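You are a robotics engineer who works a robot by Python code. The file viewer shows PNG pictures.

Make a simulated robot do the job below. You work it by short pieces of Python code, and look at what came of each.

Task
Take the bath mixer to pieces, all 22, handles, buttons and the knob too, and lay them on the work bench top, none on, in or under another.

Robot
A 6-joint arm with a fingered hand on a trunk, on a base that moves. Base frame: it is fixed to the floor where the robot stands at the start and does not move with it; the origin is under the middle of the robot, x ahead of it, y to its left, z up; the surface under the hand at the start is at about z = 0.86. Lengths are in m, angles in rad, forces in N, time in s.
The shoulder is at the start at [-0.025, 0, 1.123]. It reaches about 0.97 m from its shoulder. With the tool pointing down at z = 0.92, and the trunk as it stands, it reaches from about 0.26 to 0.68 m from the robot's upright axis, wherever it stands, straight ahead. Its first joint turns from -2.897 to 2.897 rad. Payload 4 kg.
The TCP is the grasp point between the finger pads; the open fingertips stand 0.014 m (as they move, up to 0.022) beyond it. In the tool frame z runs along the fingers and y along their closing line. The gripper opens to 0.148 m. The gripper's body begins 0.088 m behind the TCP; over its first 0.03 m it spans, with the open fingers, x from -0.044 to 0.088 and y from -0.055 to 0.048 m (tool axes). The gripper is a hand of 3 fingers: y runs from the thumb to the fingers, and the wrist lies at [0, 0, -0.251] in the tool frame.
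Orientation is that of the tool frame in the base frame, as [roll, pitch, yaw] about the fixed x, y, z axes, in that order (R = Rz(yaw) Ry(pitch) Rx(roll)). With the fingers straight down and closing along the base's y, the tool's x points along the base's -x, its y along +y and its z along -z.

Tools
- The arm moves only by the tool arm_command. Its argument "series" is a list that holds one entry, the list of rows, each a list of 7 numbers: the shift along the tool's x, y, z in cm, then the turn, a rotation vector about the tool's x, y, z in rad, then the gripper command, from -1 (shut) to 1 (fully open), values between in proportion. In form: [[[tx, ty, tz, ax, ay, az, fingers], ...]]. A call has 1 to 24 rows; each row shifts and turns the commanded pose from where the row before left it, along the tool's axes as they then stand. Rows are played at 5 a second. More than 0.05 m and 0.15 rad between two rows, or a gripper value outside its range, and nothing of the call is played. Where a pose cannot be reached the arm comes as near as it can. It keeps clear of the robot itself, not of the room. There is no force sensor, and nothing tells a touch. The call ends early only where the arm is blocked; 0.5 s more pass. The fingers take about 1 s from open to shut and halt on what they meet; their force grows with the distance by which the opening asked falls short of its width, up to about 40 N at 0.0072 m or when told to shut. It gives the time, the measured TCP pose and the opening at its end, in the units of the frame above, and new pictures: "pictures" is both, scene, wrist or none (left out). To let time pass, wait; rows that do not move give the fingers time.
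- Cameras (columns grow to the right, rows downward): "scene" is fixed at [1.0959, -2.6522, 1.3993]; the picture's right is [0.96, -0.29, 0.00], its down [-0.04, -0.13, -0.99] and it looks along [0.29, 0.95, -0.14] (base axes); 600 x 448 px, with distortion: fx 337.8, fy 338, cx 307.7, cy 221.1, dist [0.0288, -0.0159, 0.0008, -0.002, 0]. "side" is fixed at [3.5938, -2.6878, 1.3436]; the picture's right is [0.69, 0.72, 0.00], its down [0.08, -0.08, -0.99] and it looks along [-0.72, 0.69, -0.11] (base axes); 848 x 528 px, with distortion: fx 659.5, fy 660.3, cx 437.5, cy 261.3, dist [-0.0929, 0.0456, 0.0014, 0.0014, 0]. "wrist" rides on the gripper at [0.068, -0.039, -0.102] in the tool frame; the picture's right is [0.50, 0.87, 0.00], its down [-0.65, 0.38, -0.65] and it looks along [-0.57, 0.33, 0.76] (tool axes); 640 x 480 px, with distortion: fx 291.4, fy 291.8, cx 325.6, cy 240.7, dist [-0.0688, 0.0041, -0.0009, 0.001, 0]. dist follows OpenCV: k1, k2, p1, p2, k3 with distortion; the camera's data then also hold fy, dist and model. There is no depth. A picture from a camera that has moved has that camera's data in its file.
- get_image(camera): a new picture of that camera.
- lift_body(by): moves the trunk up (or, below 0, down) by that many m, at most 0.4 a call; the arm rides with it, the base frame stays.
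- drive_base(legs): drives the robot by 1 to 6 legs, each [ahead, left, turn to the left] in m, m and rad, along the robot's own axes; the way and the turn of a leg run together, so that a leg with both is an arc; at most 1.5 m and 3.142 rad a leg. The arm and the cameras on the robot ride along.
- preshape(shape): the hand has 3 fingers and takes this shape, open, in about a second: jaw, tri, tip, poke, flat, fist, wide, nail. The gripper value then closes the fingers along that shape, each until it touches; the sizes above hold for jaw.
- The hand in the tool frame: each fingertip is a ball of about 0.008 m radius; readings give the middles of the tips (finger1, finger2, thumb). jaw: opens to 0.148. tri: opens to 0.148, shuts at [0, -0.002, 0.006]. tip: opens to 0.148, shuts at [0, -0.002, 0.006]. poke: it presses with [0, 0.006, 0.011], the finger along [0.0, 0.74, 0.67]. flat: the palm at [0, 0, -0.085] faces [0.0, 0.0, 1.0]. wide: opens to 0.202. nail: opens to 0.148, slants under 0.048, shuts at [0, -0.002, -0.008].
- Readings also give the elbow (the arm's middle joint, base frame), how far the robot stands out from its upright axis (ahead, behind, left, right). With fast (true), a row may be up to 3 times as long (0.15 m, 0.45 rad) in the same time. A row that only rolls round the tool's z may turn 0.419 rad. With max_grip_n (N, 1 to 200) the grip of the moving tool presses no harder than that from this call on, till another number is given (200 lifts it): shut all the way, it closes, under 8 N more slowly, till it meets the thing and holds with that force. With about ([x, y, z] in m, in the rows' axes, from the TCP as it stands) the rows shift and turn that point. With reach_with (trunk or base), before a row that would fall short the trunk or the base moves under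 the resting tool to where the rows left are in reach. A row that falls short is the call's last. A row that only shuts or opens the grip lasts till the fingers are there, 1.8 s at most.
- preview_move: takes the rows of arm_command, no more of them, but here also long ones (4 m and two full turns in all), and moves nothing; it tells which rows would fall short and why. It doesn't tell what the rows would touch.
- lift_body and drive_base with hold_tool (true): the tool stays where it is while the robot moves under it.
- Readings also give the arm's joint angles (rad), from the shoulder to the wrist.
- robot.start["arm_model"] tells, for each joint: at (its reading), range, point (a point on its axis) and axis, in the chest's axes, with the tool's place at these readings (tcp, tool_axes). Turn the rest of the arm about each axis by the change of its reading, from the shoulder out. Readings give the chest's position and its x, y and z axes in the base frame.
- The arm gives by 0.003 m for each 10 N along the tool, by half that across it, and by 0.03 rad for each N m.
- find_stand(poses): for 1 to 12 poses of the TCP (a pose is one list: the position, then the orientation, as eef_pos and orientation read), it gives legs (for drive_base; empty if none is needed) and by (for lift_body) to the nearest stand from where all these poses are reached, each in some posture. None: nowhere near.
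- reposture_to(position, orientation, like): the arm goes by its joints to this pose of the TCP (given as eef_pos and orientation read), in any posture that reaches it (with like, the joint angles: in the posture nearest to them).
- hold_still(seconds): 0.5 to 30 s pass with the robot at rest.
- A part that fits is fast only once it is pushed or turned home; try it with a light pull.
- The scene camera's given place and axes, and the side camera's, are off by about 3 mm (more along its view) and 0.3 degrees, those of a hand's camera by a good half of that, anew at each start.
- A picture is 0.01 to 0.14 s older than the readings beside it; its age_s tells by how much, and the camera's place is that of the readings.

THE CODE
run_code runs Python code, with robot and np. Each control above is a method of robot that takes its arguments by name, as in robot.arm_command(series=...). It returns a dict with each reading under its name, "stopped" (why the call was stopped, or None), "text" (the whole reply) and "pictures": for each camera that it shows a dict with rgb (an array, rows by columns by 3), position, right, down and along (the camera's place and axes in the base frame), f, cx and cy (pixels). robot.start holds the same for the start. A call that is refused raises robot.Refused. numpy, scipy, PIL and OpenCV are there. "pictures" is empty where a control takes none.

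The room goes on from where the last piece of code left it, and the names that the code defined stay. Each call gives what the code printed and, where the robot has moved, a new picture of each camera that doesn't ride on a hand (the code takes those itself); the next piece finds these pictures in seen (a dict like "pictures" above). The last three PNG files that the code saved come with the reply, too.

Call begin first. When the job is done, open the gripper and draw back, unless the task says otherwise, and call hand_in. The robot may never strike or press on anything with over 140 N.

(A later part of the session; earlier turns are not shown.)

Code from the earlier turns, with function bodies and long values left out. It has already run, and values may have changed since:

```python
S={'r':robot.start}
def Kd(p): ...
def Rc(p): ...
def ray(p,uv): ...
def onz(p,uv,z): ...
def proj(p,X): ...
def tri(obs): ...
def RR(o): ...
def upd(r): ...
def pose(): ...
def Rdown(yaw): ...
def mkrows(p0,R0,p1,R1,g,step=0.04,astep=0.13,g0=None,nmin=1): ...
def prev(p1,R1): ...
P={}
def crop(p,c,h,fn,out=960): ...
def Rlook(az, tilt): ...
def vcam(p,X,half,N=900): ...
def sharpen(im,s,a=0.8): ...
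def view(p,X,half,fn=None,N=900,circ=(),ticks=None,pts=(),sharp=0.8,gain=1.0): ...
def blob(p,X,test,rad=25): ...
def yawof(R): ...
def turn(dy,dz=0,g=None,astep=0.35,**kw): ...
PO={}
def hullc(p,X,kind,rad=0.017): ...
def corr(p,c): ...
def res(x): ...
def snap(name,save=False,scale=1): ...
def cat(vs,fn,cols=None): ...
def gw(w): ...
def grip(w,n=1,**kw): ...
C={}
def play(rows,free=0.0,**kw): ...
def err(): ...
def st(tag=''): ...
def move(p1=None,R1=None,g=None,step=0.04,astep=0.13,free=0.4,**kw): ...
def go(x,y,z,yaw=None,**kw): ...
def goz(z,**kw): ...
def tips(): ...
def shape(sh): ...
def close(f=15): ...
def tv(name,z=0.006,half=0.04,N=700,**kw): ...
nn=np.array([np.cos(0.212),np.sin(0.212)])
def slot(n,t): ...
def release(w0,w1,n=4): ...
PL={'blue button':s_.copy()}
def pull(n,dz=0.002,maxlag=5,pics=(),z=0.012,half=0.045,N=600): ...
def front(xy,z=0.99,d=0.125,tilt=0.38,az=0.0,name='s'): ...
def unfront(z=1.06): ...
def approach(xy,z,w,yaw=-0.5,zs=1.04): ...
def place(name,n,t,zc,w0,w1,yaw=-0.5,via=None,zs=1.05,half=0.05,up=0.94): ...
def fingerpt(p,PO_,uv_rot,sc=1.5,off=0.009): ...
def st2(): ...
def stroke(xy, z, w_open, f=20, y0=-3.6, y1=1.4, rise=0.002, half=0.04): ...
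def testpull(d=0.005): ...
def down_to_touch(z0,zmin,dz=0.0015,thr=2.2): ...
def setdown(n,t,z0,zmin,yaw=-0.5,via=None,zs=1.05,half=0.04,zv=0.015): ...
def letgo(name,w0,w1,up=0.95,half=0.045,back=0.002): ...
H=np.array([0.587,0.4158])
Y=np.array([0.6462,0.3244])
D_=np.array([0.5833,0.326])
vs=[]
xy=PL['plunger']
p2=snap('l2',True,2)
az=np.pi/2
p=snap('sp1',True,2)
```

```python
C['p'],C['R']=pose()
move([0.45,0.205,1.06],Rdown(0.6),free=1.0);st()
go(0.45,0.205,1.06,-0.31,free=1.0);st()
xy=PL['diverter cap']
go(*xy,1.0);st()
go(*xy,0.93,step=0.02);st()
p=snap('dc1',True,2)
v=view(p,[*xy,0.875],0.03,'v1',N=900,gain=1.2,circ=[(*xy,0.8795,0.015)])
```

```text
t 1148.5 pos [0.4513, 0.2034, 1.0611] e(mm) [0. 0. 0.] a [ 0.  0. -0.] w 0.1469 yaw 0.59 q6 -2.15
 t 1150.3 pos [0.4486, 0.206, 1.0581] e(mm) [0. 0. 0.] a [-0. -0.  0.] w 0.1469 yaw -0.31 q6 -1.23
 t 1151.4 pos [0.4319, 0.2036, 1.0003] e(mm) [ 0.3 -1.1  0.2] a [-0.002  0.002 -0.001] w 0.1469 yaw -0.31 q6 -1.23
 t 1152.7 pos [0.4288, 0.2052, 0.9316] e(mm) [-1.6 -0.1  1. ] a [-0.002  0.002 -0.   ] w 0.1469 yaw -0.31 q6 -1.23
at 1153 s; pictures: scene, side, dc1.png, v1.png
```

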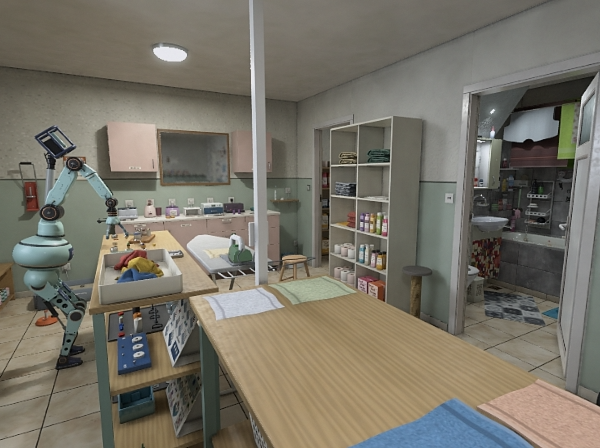

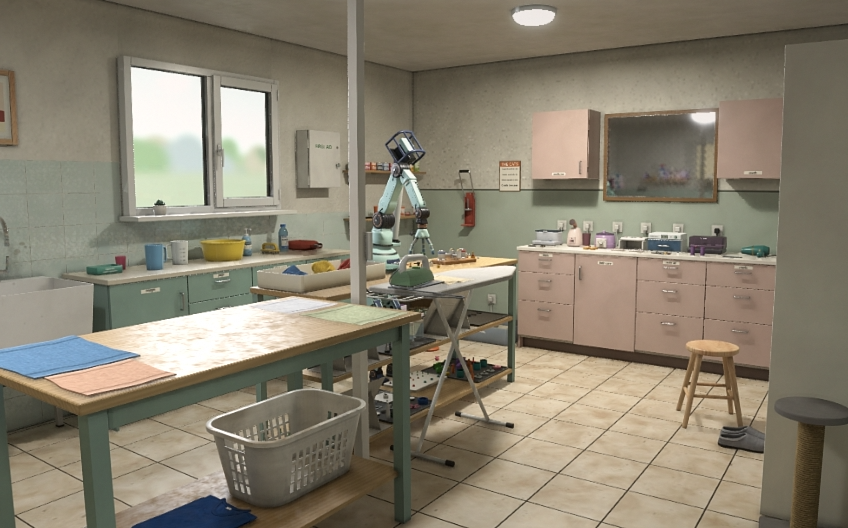

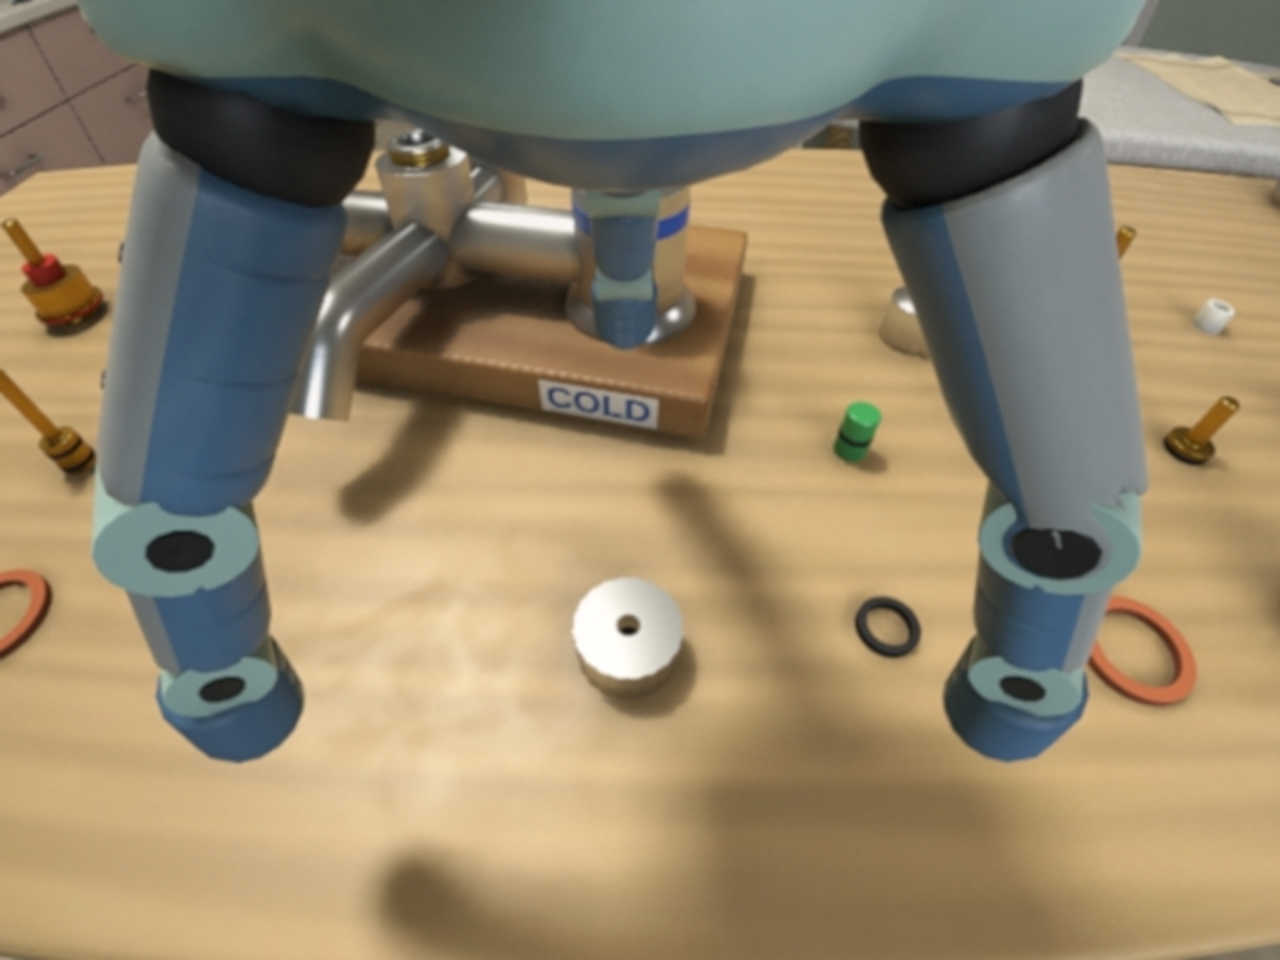

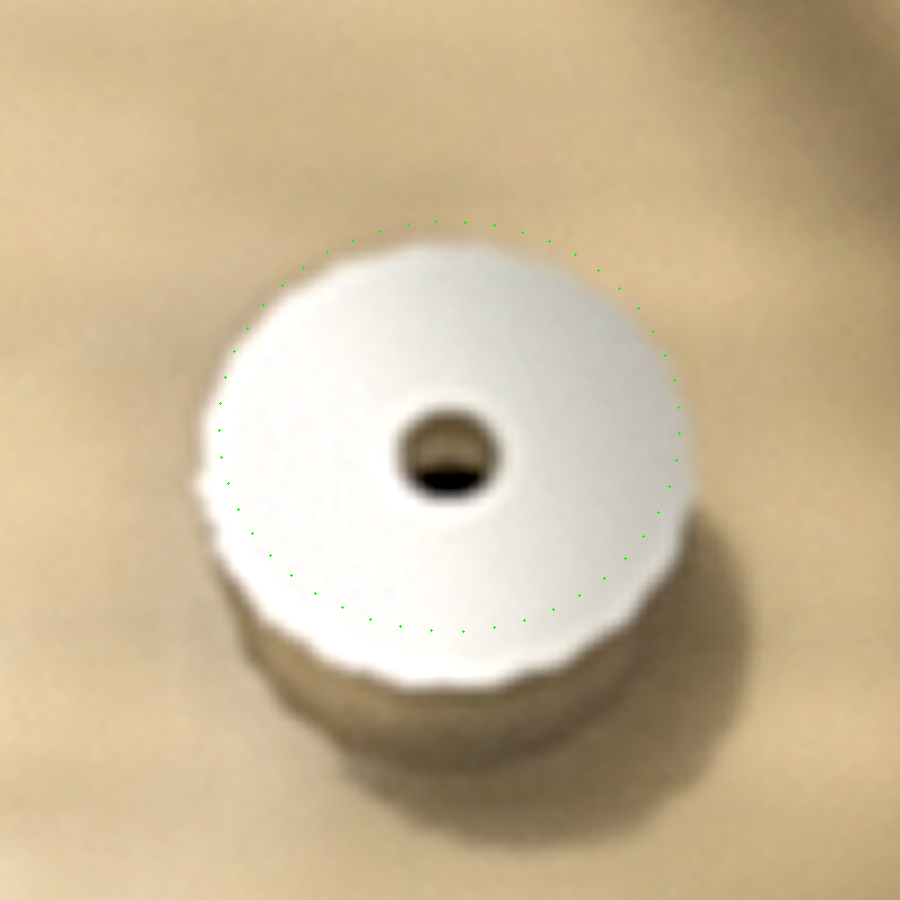

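```python
X=onz(v,[448,455],0.8775);print(X)
xy=np.array(X[:2])
grip(0.05)
go(*xy,0.90,step=0.015);go(*xy,0.885,step=0.01);go(*xy,0.8775,step=0.005,free=0);st()
close(7);close(12)
v1=tv('g',0.004,0.04,N=600)
goz(0.885,step=0.004);goz(0.93,step=0.01);st()
v2=tv('g',0.004,0.04,N=600)
v3=view(P['g'],[*xy,0.8615],0.04,N=600)
cat([v1,v2,v3],'v1')
```

```text
[0.4298 0.2051 0.8775]
 t 1157.5 pos [0.4306, 0.2056, 0.8789] e(mm) [0.8 0.5 1.4] a [ 0.001 -0.005  0.   ] w 0.0503 yaw -0.31 q6 -1.26
closed t 1159.0 pos [0.4305, 0.2056, 0.879] e(mm) [0.7 0.5 1.5] a [ 0.001 -0.005  0.   ] w 0.0279 yaw -0.31 q6 -1.26
  tips [[19.0, 10.9, 5.8], [-20.2, 12.3, 5.6], [0.2, -22.2, 5.8]]
closed t 1159.4 pos [0.4306, 0.2056, 0.879] e(mm) [0.8 0.5 1.5] a [ 0.001 -0.005  0.   ] w 0.0274 yaw -0.31 q6 -1.26
  tips [[19.0, 10.9, 5.8], [-20.2, 12.3, 5.6], [-0.2, -21.0, 6.0]]
 t 1161.9 pos [0.4305, 0.2035, 0.9315] e(mm) [ 0.7 -1.6  1.5] a [ 0.002 -0.005  0.   ] w 0.0285 yaw -0.31 q6 -1.25
at 1162 s; pictures: scene, side, v1.png
```

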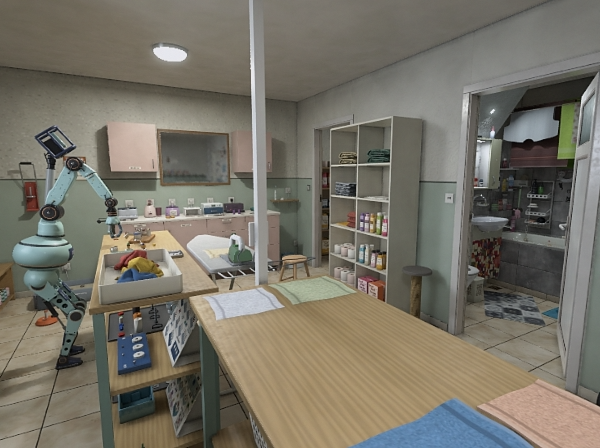

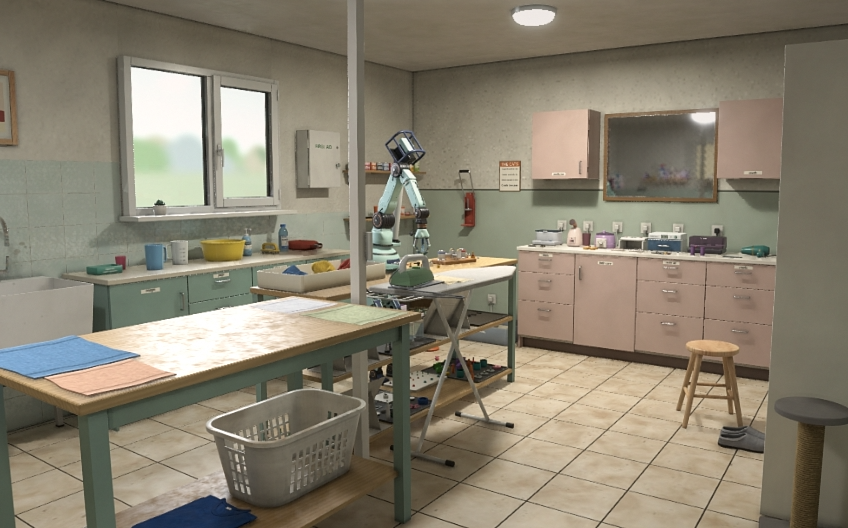

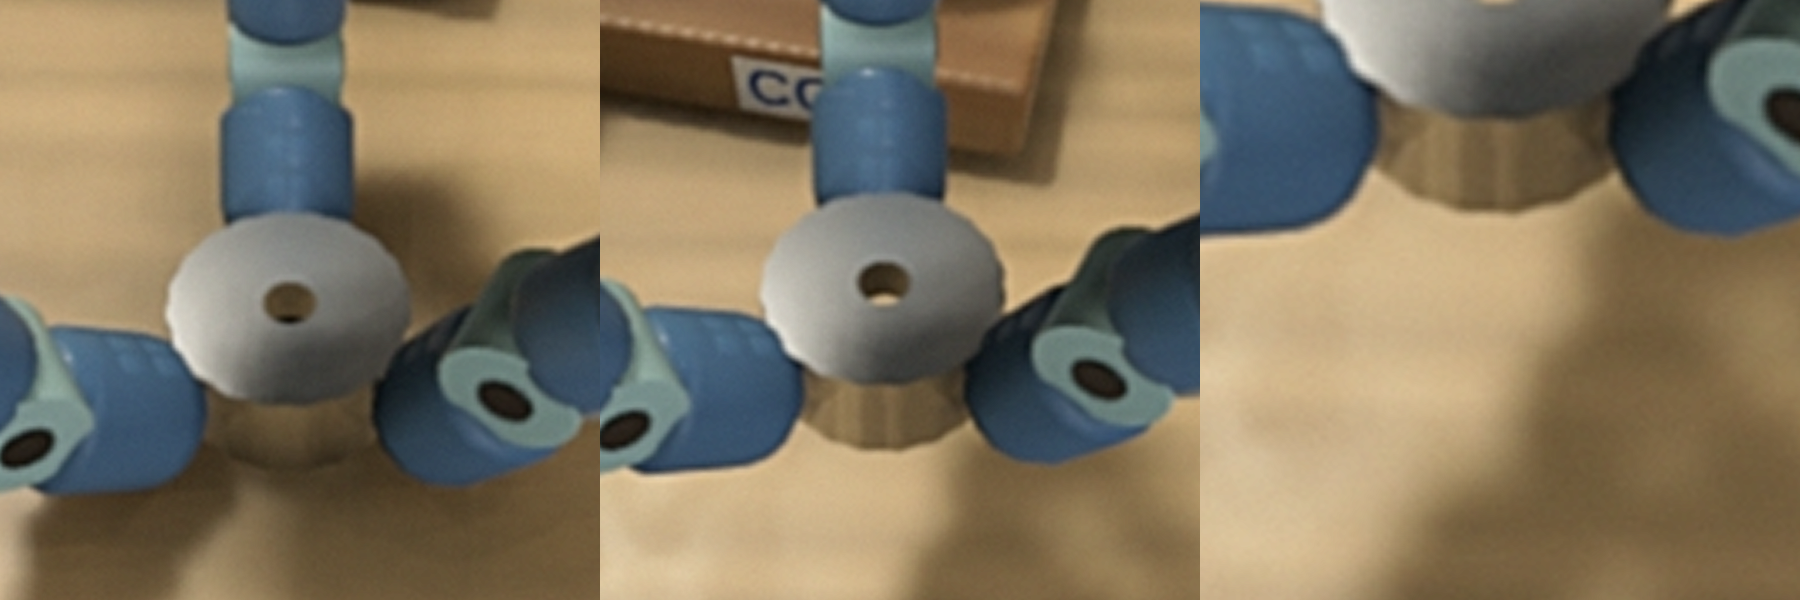

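```python
S['slot']=PL['diverter cap'].copy()
go(*S['slot'],0.90,step=0.015);S['va']=tv('g',0.004,0.04,N=600)
down_to_touch(0.884,0.872)
S['vb']=tv('g',0.004,0.04,N=600)
letgo('diverter cap',0.03,0.05,back=0.003)
```

```text
touch ['0.8830/0.1', '0.8818/0.4', '0.8801/0.2', '0.8775/-0.9', '0.8771/0.2', '0.8766/1.2', '0.8761/2.2', '0.8756/3.2'] w 0.0293
released t 1170.9 pos [0.4309, 0.2058, 0.8752] e(mm) [-0.7  0.4 -0.2] a [ 0.005 -0.001  0.001] w 0.0505 yaw -0.31 q6 -1.26
at 1173 s; pictures: scene, side, v0.png
```

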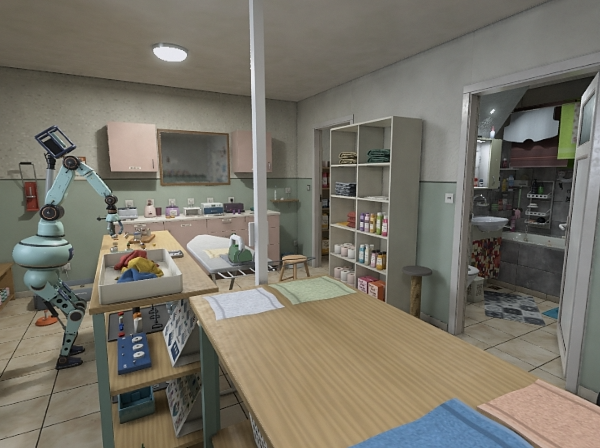

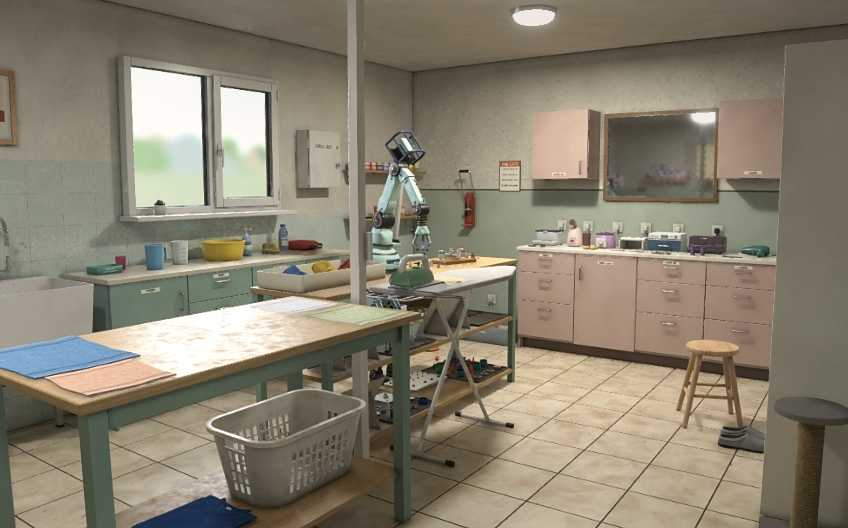

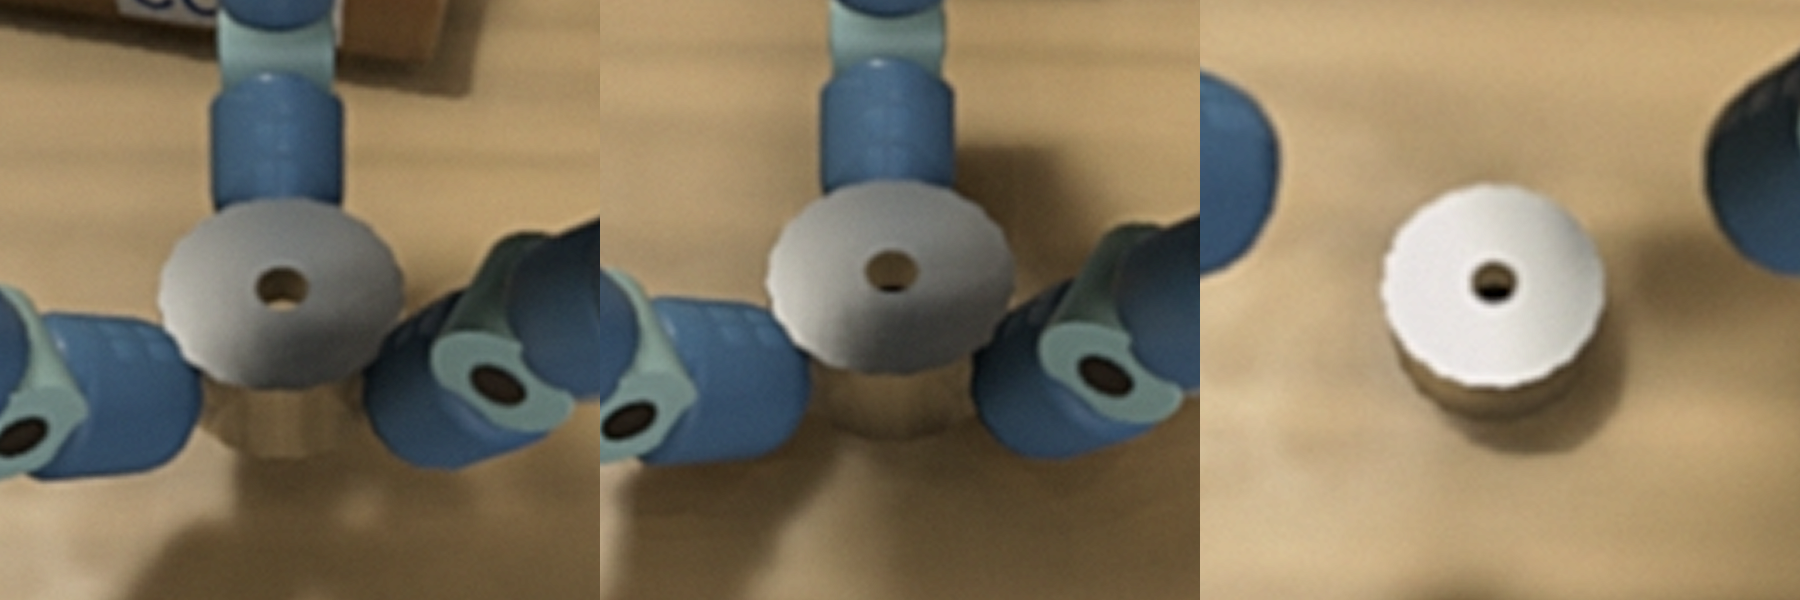

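```python
goz(1.04,step=0.03)
go(*D_,1.04,-0.52+np.radians(45))
grip(0.056)
go(*D_,0.965,step=0.02);go(*D_,0.952,step=0.006);st()
va=tv('g',0.01,0.05,N=600)
go(*D_,0.945,step=0.004,free=0);st()
vb=tv('g',0.01,0.05,N=600)
cat([va,vb],'v1')
```

```text
t 1178.4 pos [0.5822, 0.3271, 0.9516] e(mm) [-0.7  0.7 -0.2] a [-0.001 -0.001  0.001] w 0.0565 yaw 0.27 q6 -1.56
 t 1179.2 pos [0.5846, 0.3276, 0.945] e(mm) [1.3 1.6 0. ] a [-0.001 -0.001  0.001] w 0.0565 yaw 0.27 q6 -1.56
at 1179 s; pictures: scene, side, v1.png
```

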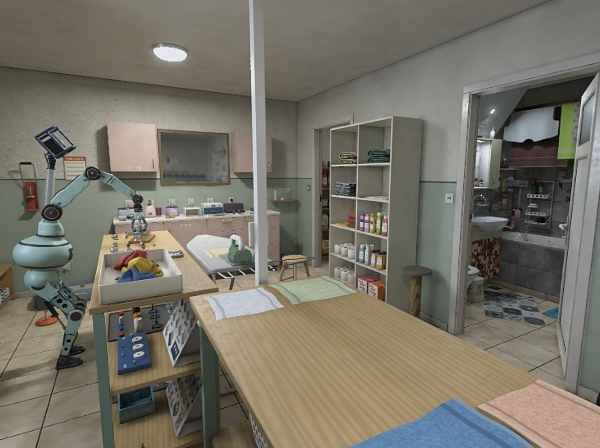

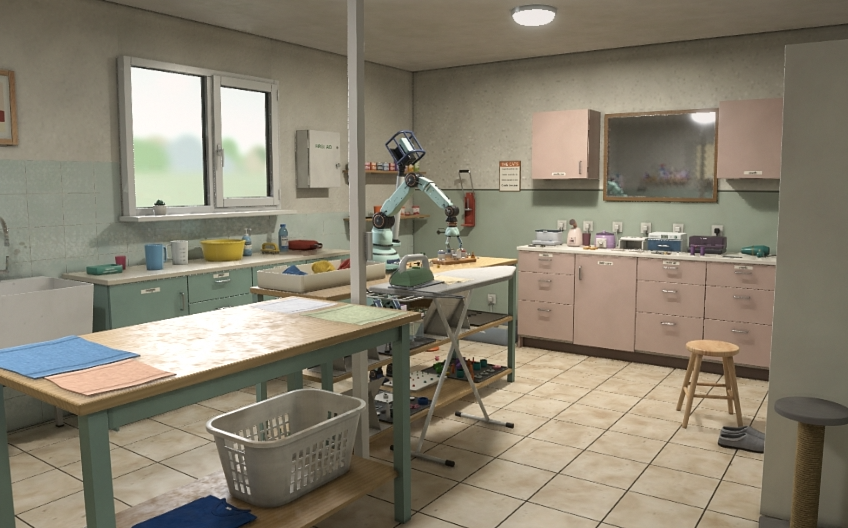

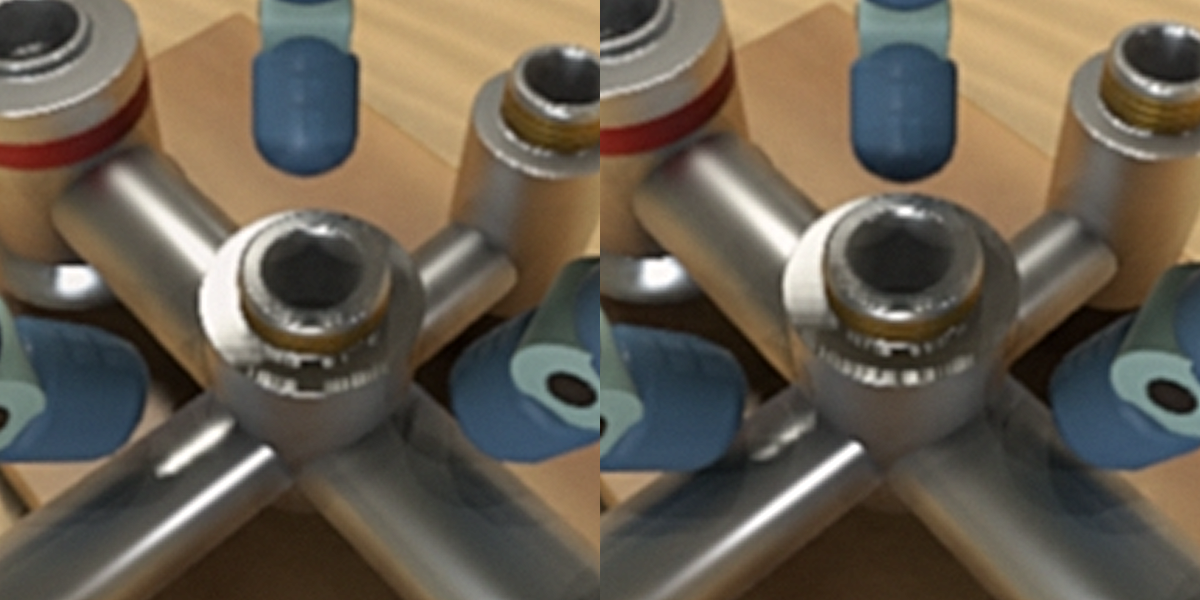

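```python
go(D_[0]-0.0006,D_[1]-0.0008,0.9435,step=0.004,free=0);st()
close(7);close(30)
p0=snap('bp0')
pull(8,dz=0.0015,maxlag=7.5,pics=(),z=0.02,half=0.10,N=900)
p1=snap('bp1')
cat([view(p0,[0.58,0.36,0.89],0.12,N=900),view(p1,[0.58,0.36,0.89],0.12,N=900)],'v1')
```

```text
t 1179.7 pos [0.5824, 0.3263, 0.9436] e(mm) [-0.3  1.1  0.1] a [-0.001 -0.001  0.001] w 0.0565 yaw 0.27 q6 -1.56
closed t 1181.2 pos [0.5824, 0.3264, 0.9438] e(mm) [-0.3  1.2  0.3] a [-0.001 -0.001  0.001] w 0.0352 yaw 0.27 q6 -1.56
  tips [[21.1, 11.9, 5.6], [-22.9, 12.8, 6.2], [-0.4, -26.4, 6.2]]
closed t 1182.3 pos [0.5822, 0.3248, 0.9418] e(mm) [-0.5 -0.4 -1.7] a [-0.001 -0.001 -0.001] w 0.0352 yaw 0.27 q6 -1.56
  tips [[20.1, 10.9, 5.3], [-21.0, 13.0, 4.7], [1.4, -23.2, 4.8]]
  cmd 0.9450 e [-0.6 -0.4 -3.2] w 0.0352 [[19.0, 11.2, 5.3], [-21.0, 13.0, 4.7], [1.4, -23.2, 4.8]]
  cmd 0.9465 e [-0.6 -0.4 -4.3] w 0.0352 [[19.0, 11.2, 5.3], [-21.0, 13.0, 4.7], [1.4, -23.2, 4.8]]
  cmd 0.9480 e [ 0.2  1.  -4. ] w 0.0349 [[19.0, 11.2, 5.3], [-21.0, 13.0, 4.7], [1.4, -23.2, 4.8]]
  cmd 0.9495 e [ 0.7  1.  -5. ] w 0.0349 [[19.0, 11.2, 5.3], [-21.0, 13.0, 4.7], [1.4, -23.2, 4.8]]
  cmd 0.9510 e [ 1.5  0.  -5.9] w 0.035 [[19.0, 11.2, 5.3], [-21.0, 13.0, 4.7], [1.4, -23.2, 4.8]]
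  cmd 0.9525 e [ 1.3  0.1 -7.3] w 0.035 [[19.0, 11.2, 5.3], [-21.0, 13.0, 4.7], [1.4, -23.2, 4.8]]
  cmd 0.9540 e [ 1.5  0.2 -8. ] w 0.035 [[19.0, 11.2, 5.3], [-21.0, 13.0, 4.7], [1.4, -23.2, 4.8]]
at 1186 s; pictures: scene, side, v1.png
```

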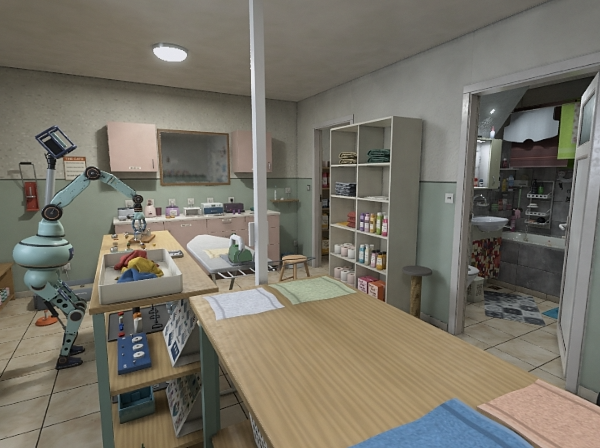

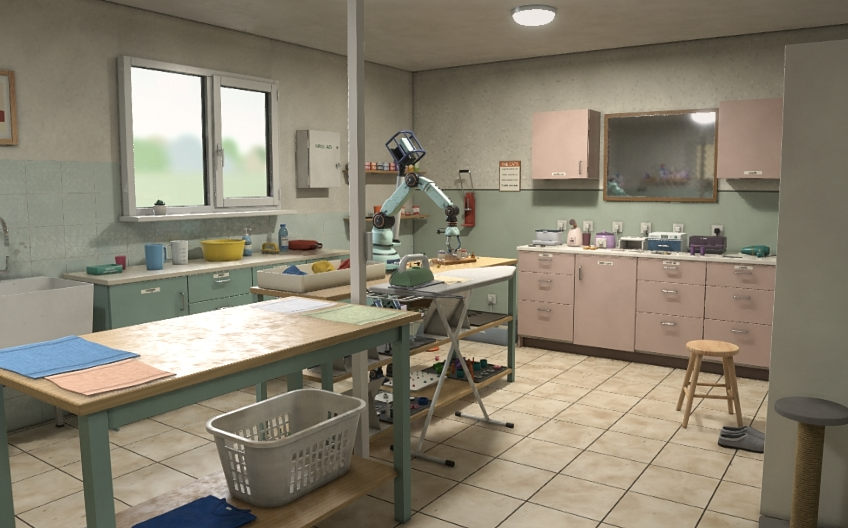

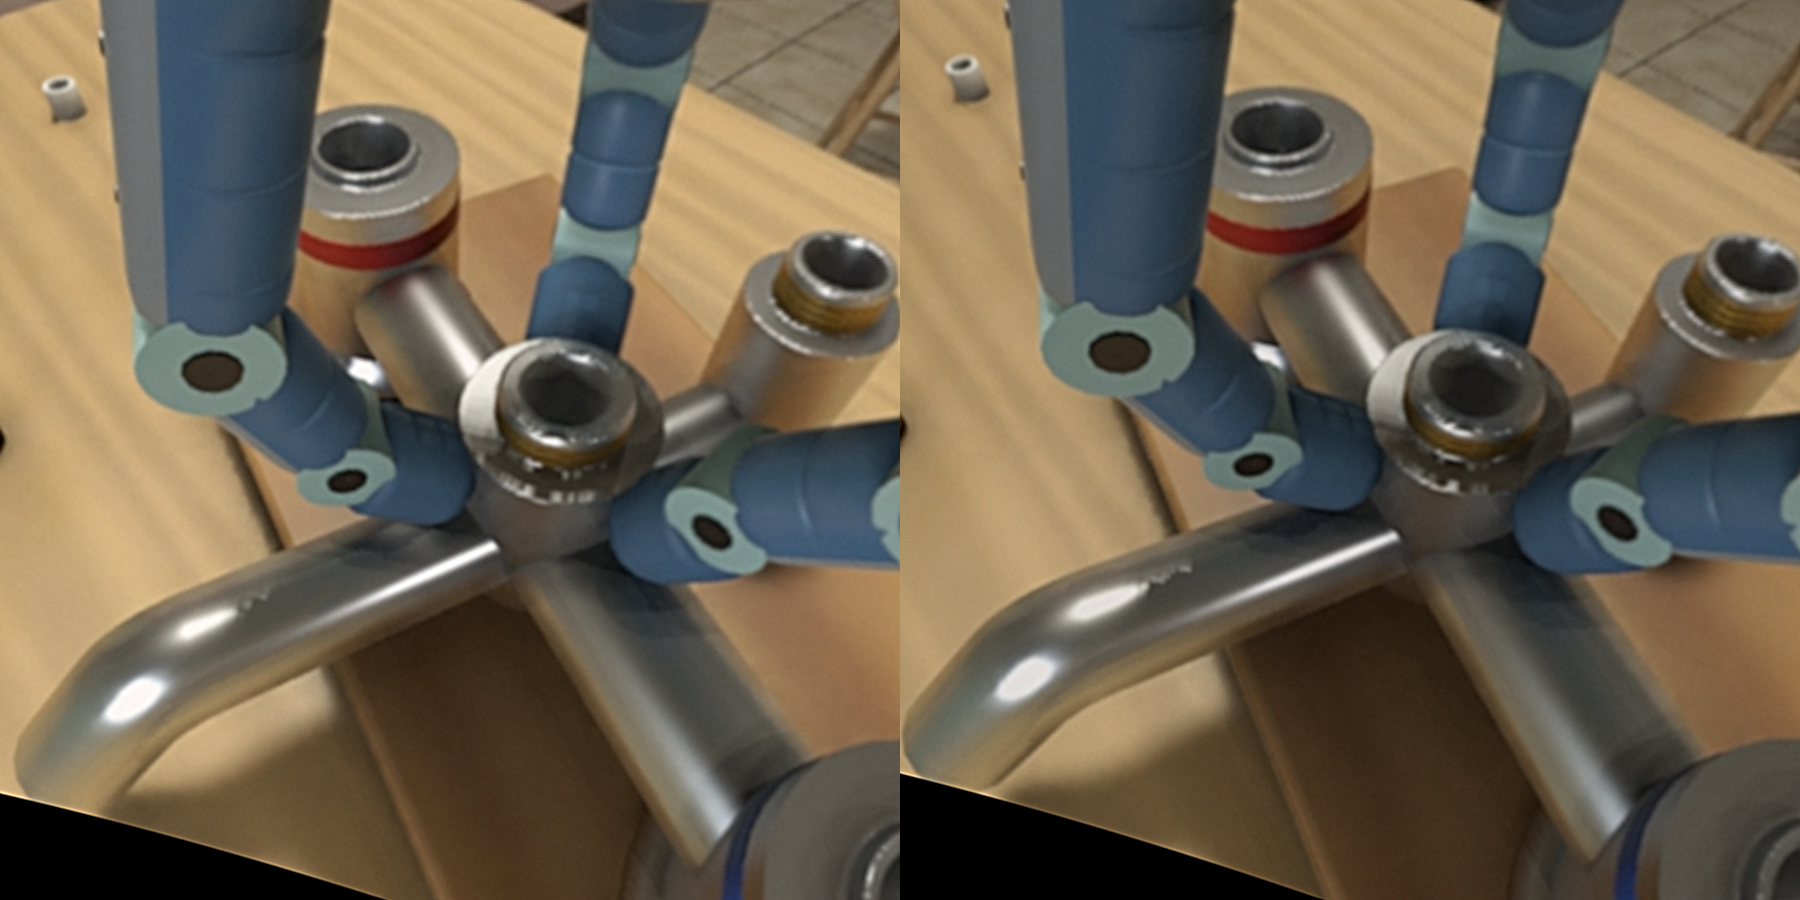

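```python
goz(0.9445,step=0.003);st()
release(0.035,0.056,5)
goz(1.0,step=0.012);st()
import cv2
def track(pa,pb,X,half=0.012):
    a=view(pa,X,half,N=200,sharp=0);b=view(pb,X,half,N=200,sharp=0)
    ga=cv2.cvtColor(np.array(a['im']),cv2.COLOR_RGB2GRAY).astype(np.float32);gb=cv2.cvtColor(np.array(b['im']),cv2.COLOR_RGB2GRAY).astype(np.float32)
    r=cv2.matchTemplate(gb,ga[50:150,50:150],cv2.TM_CCOEFF_NORMED);_,m,_,l=cv2.minMaxLoc(r)
    return np.round((np.array(l)-50)*half*2/200*1000,1),round(m,2)
v=view(P['bp0'],[0.58,0.36,0.89],0.12,N=900)
for nm,X in (('hot col',[*H,0.945]),('outlet',[*Y,0.953]),('div',[*D_,0.951]),('sleeve',[*PL['hot sleeve'],0.868]),('board corner',onz(v,[550,177],0.884)),('spout',onz(v,[30,770],0.905))):
    print(nm,track(P['bp0'],P['bp1'],np.array(X),0.025))
print(PO['bp0'],PO['bp1'])
```

```text
t 1187.4 pos [0.582, 0.327, 0.9431] e(mm) [-0.7  1.8 -1.4] a [ 0.001  0.002 -0.003] w 0.0345 yaw 0.27 q6 -1.56
released t 1190.4 pos [0.5836, 0.3256, 0.9429] e(mm) [ 0.9  0.4 -1.6] a [ 0.001  0.003 -0.   ] w 0.0565 yaw 0.27 q6 -1.57
 t 1191.8 pos [0.581, 0.3251, 0.9975] e(mm) [-1.7 -0.1 -2.5] a [ 0.001  0.001 -0.   ] w 0.0565 yaw 0.27 q6 -1.57
hot col (array([ 2.5, -3.3]), 0.97)
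outlet (array([ 0.8, -2. ]), 0.99)
div (array([ 1.2, -3.8]), 0.98)
sleeve (array([ 0.8, -0.8]), 0.99)
board corner (array([ 1.2, -2.3]), 0.98)
spout (array([ 1.8, -3.8]), 0.99)
(array([0.5822, 0.3248, 0.9418]), array([[-0.9644, -0.2644,  0.0014],
       [-0.2644,  0.9644, -0.0013],
       [-0.001 , -0.0016, -1.    ]])) (array([0.5842, 0.3254, 0.946 ]), array([[-0.9639, -0.2663, -0.005 ],
       [-0.2663,  0.9639, -0.0008],
       [ 0.005 ,  0.0006, -1.    ]]))
at 1192 s; pictures: scene, side
```

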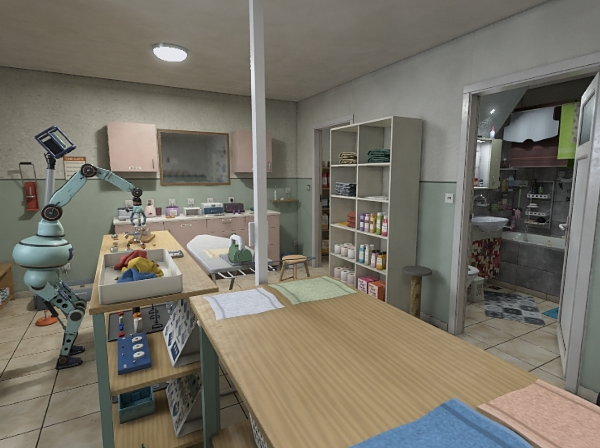

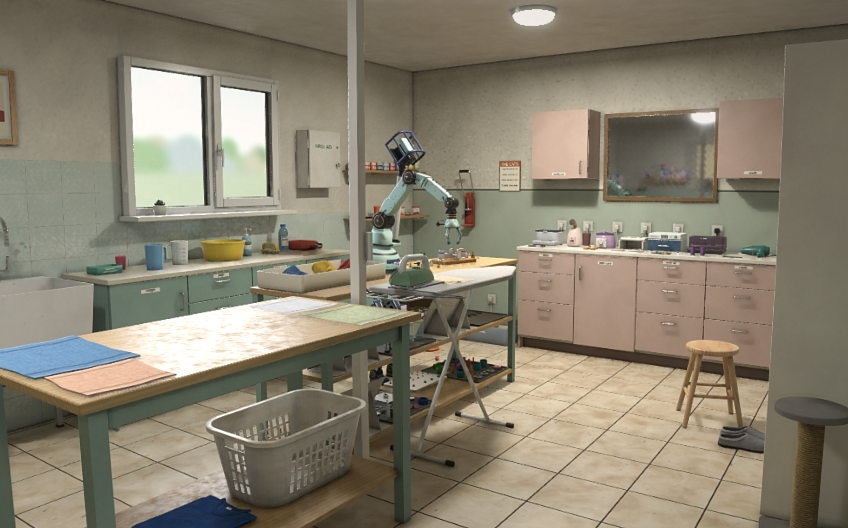

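```python
goz(1.05,step=0.025);grip(0.148)
go(0.74,0.326,1.05)
turn(-3.5-S['yaw']);st()
go(0.74,0.31,0.97,-3.6,step=0.02);st()
p=snap('re1',True,2)
view(p,[0.61,0.326,0.915],0.13,'v1',N=1100)
```

```text
t 1197.9 pos [0.7418, 0.3264, 1.0472] e(mm) [ 1.8  0.4 -1.6] a [ 0.005 -0.    -0.003] w 0.1479 yaw -3.50 q6 2.14
 t 1199.4 pos [0.7414, 0.3097, 0.9691] e(mm) [ 0.8 -0.2 -0.5] a [0.003 0.005 0.001] w 0.1479 yaw -3.60 q6 2.21
at 1199 s; pictures: scene, side, re1.png, v1.png
```

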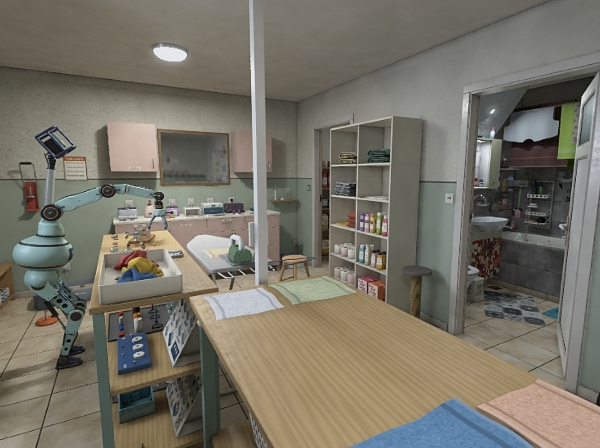

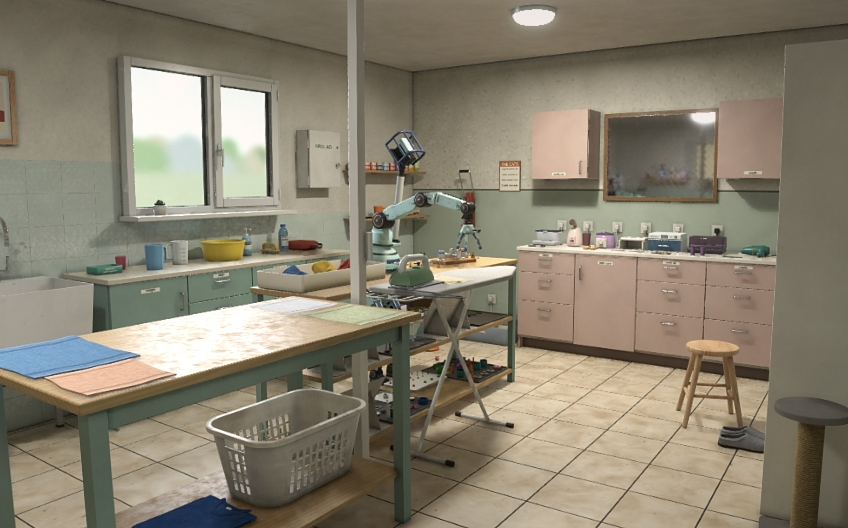

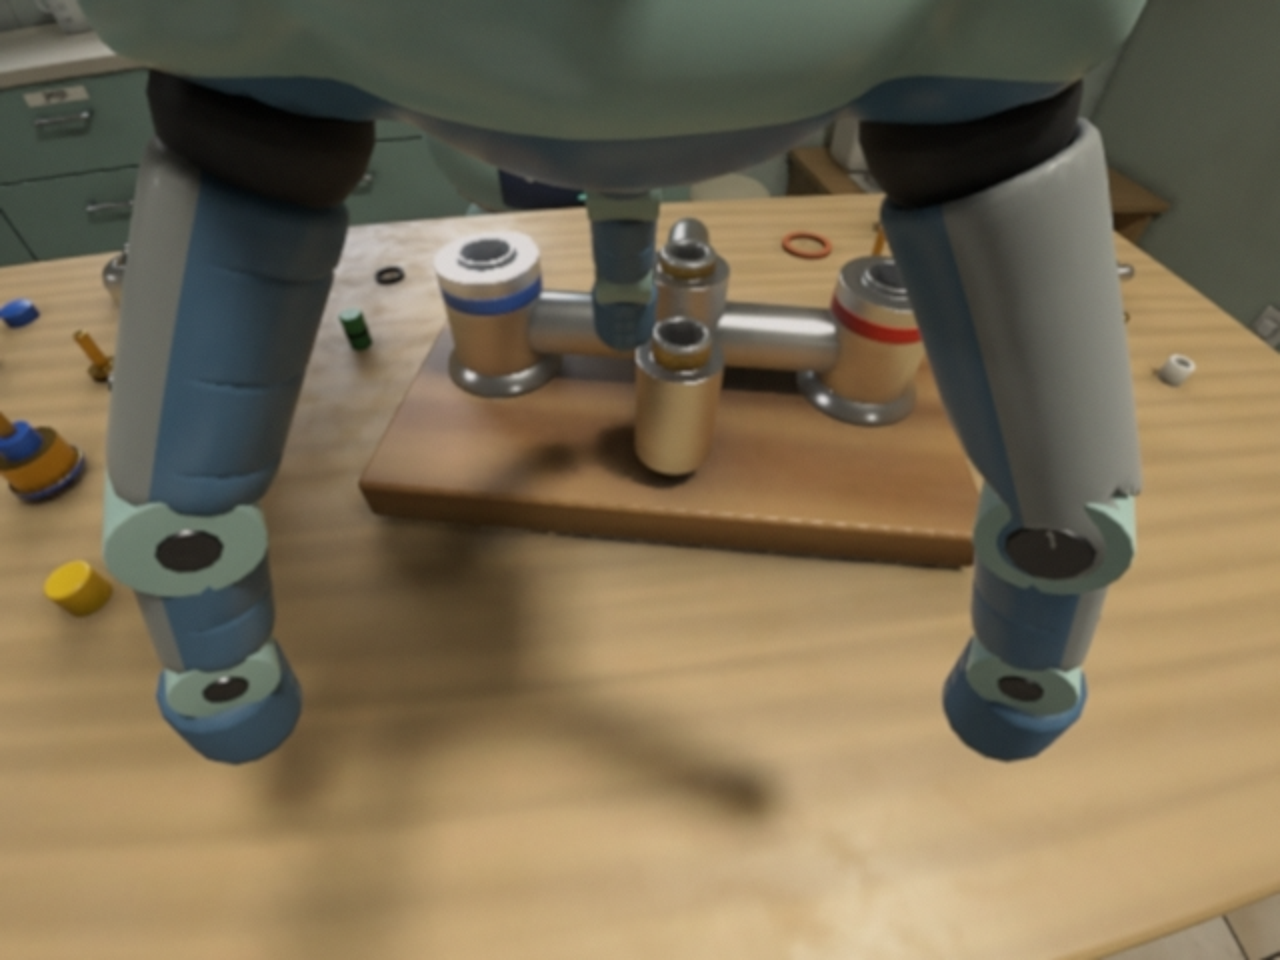

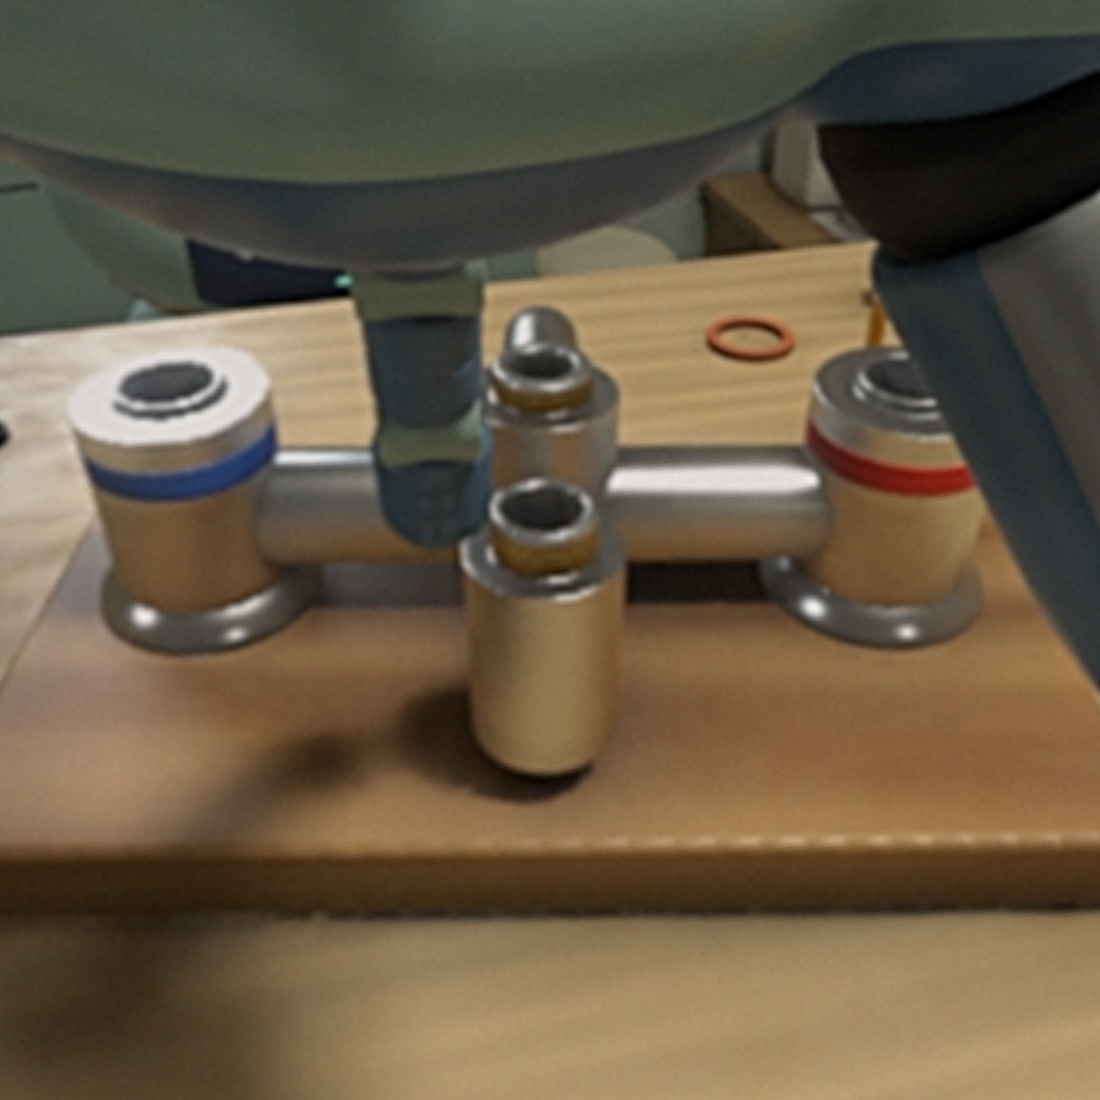

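```python
goz(1.05,step=0.025)
turn(-0.31-S['yaw']);st()
xy=PL['outlet nut']
go(*xy,1.05);grip(0.06);go(*xy,0.94,step=0.03);st()
p=snap('on1',True,2)
v=view(p,[*xy,0.878],0.03,N=800,gain=1.2,circ=[(*xy,0.8615,0.0135)])
v2=view(p,[*PL['cold headgear'],0.885],0.04,N=800,gain=1.3)
cat([v,v2],'v1')
```

```text
t 1203.2 pos [0.7401, 0.3117, 1.0489] e(mm) [-0.5  1.8 -1.1] a [-0.    -0.     0.001] w 0.1479 yaw -0.31 q6 -1.08
 t 1209.0 pos [0.6213, 0.1003, 0.9403] e(mm) [-1.2  1.2  0.2] a [-0.002  0.001 -0.   ] w 0.059 yaw -0.31 q6 -1.45
at 1209 s; pictures: scene, side, on1.png, v1.png
```

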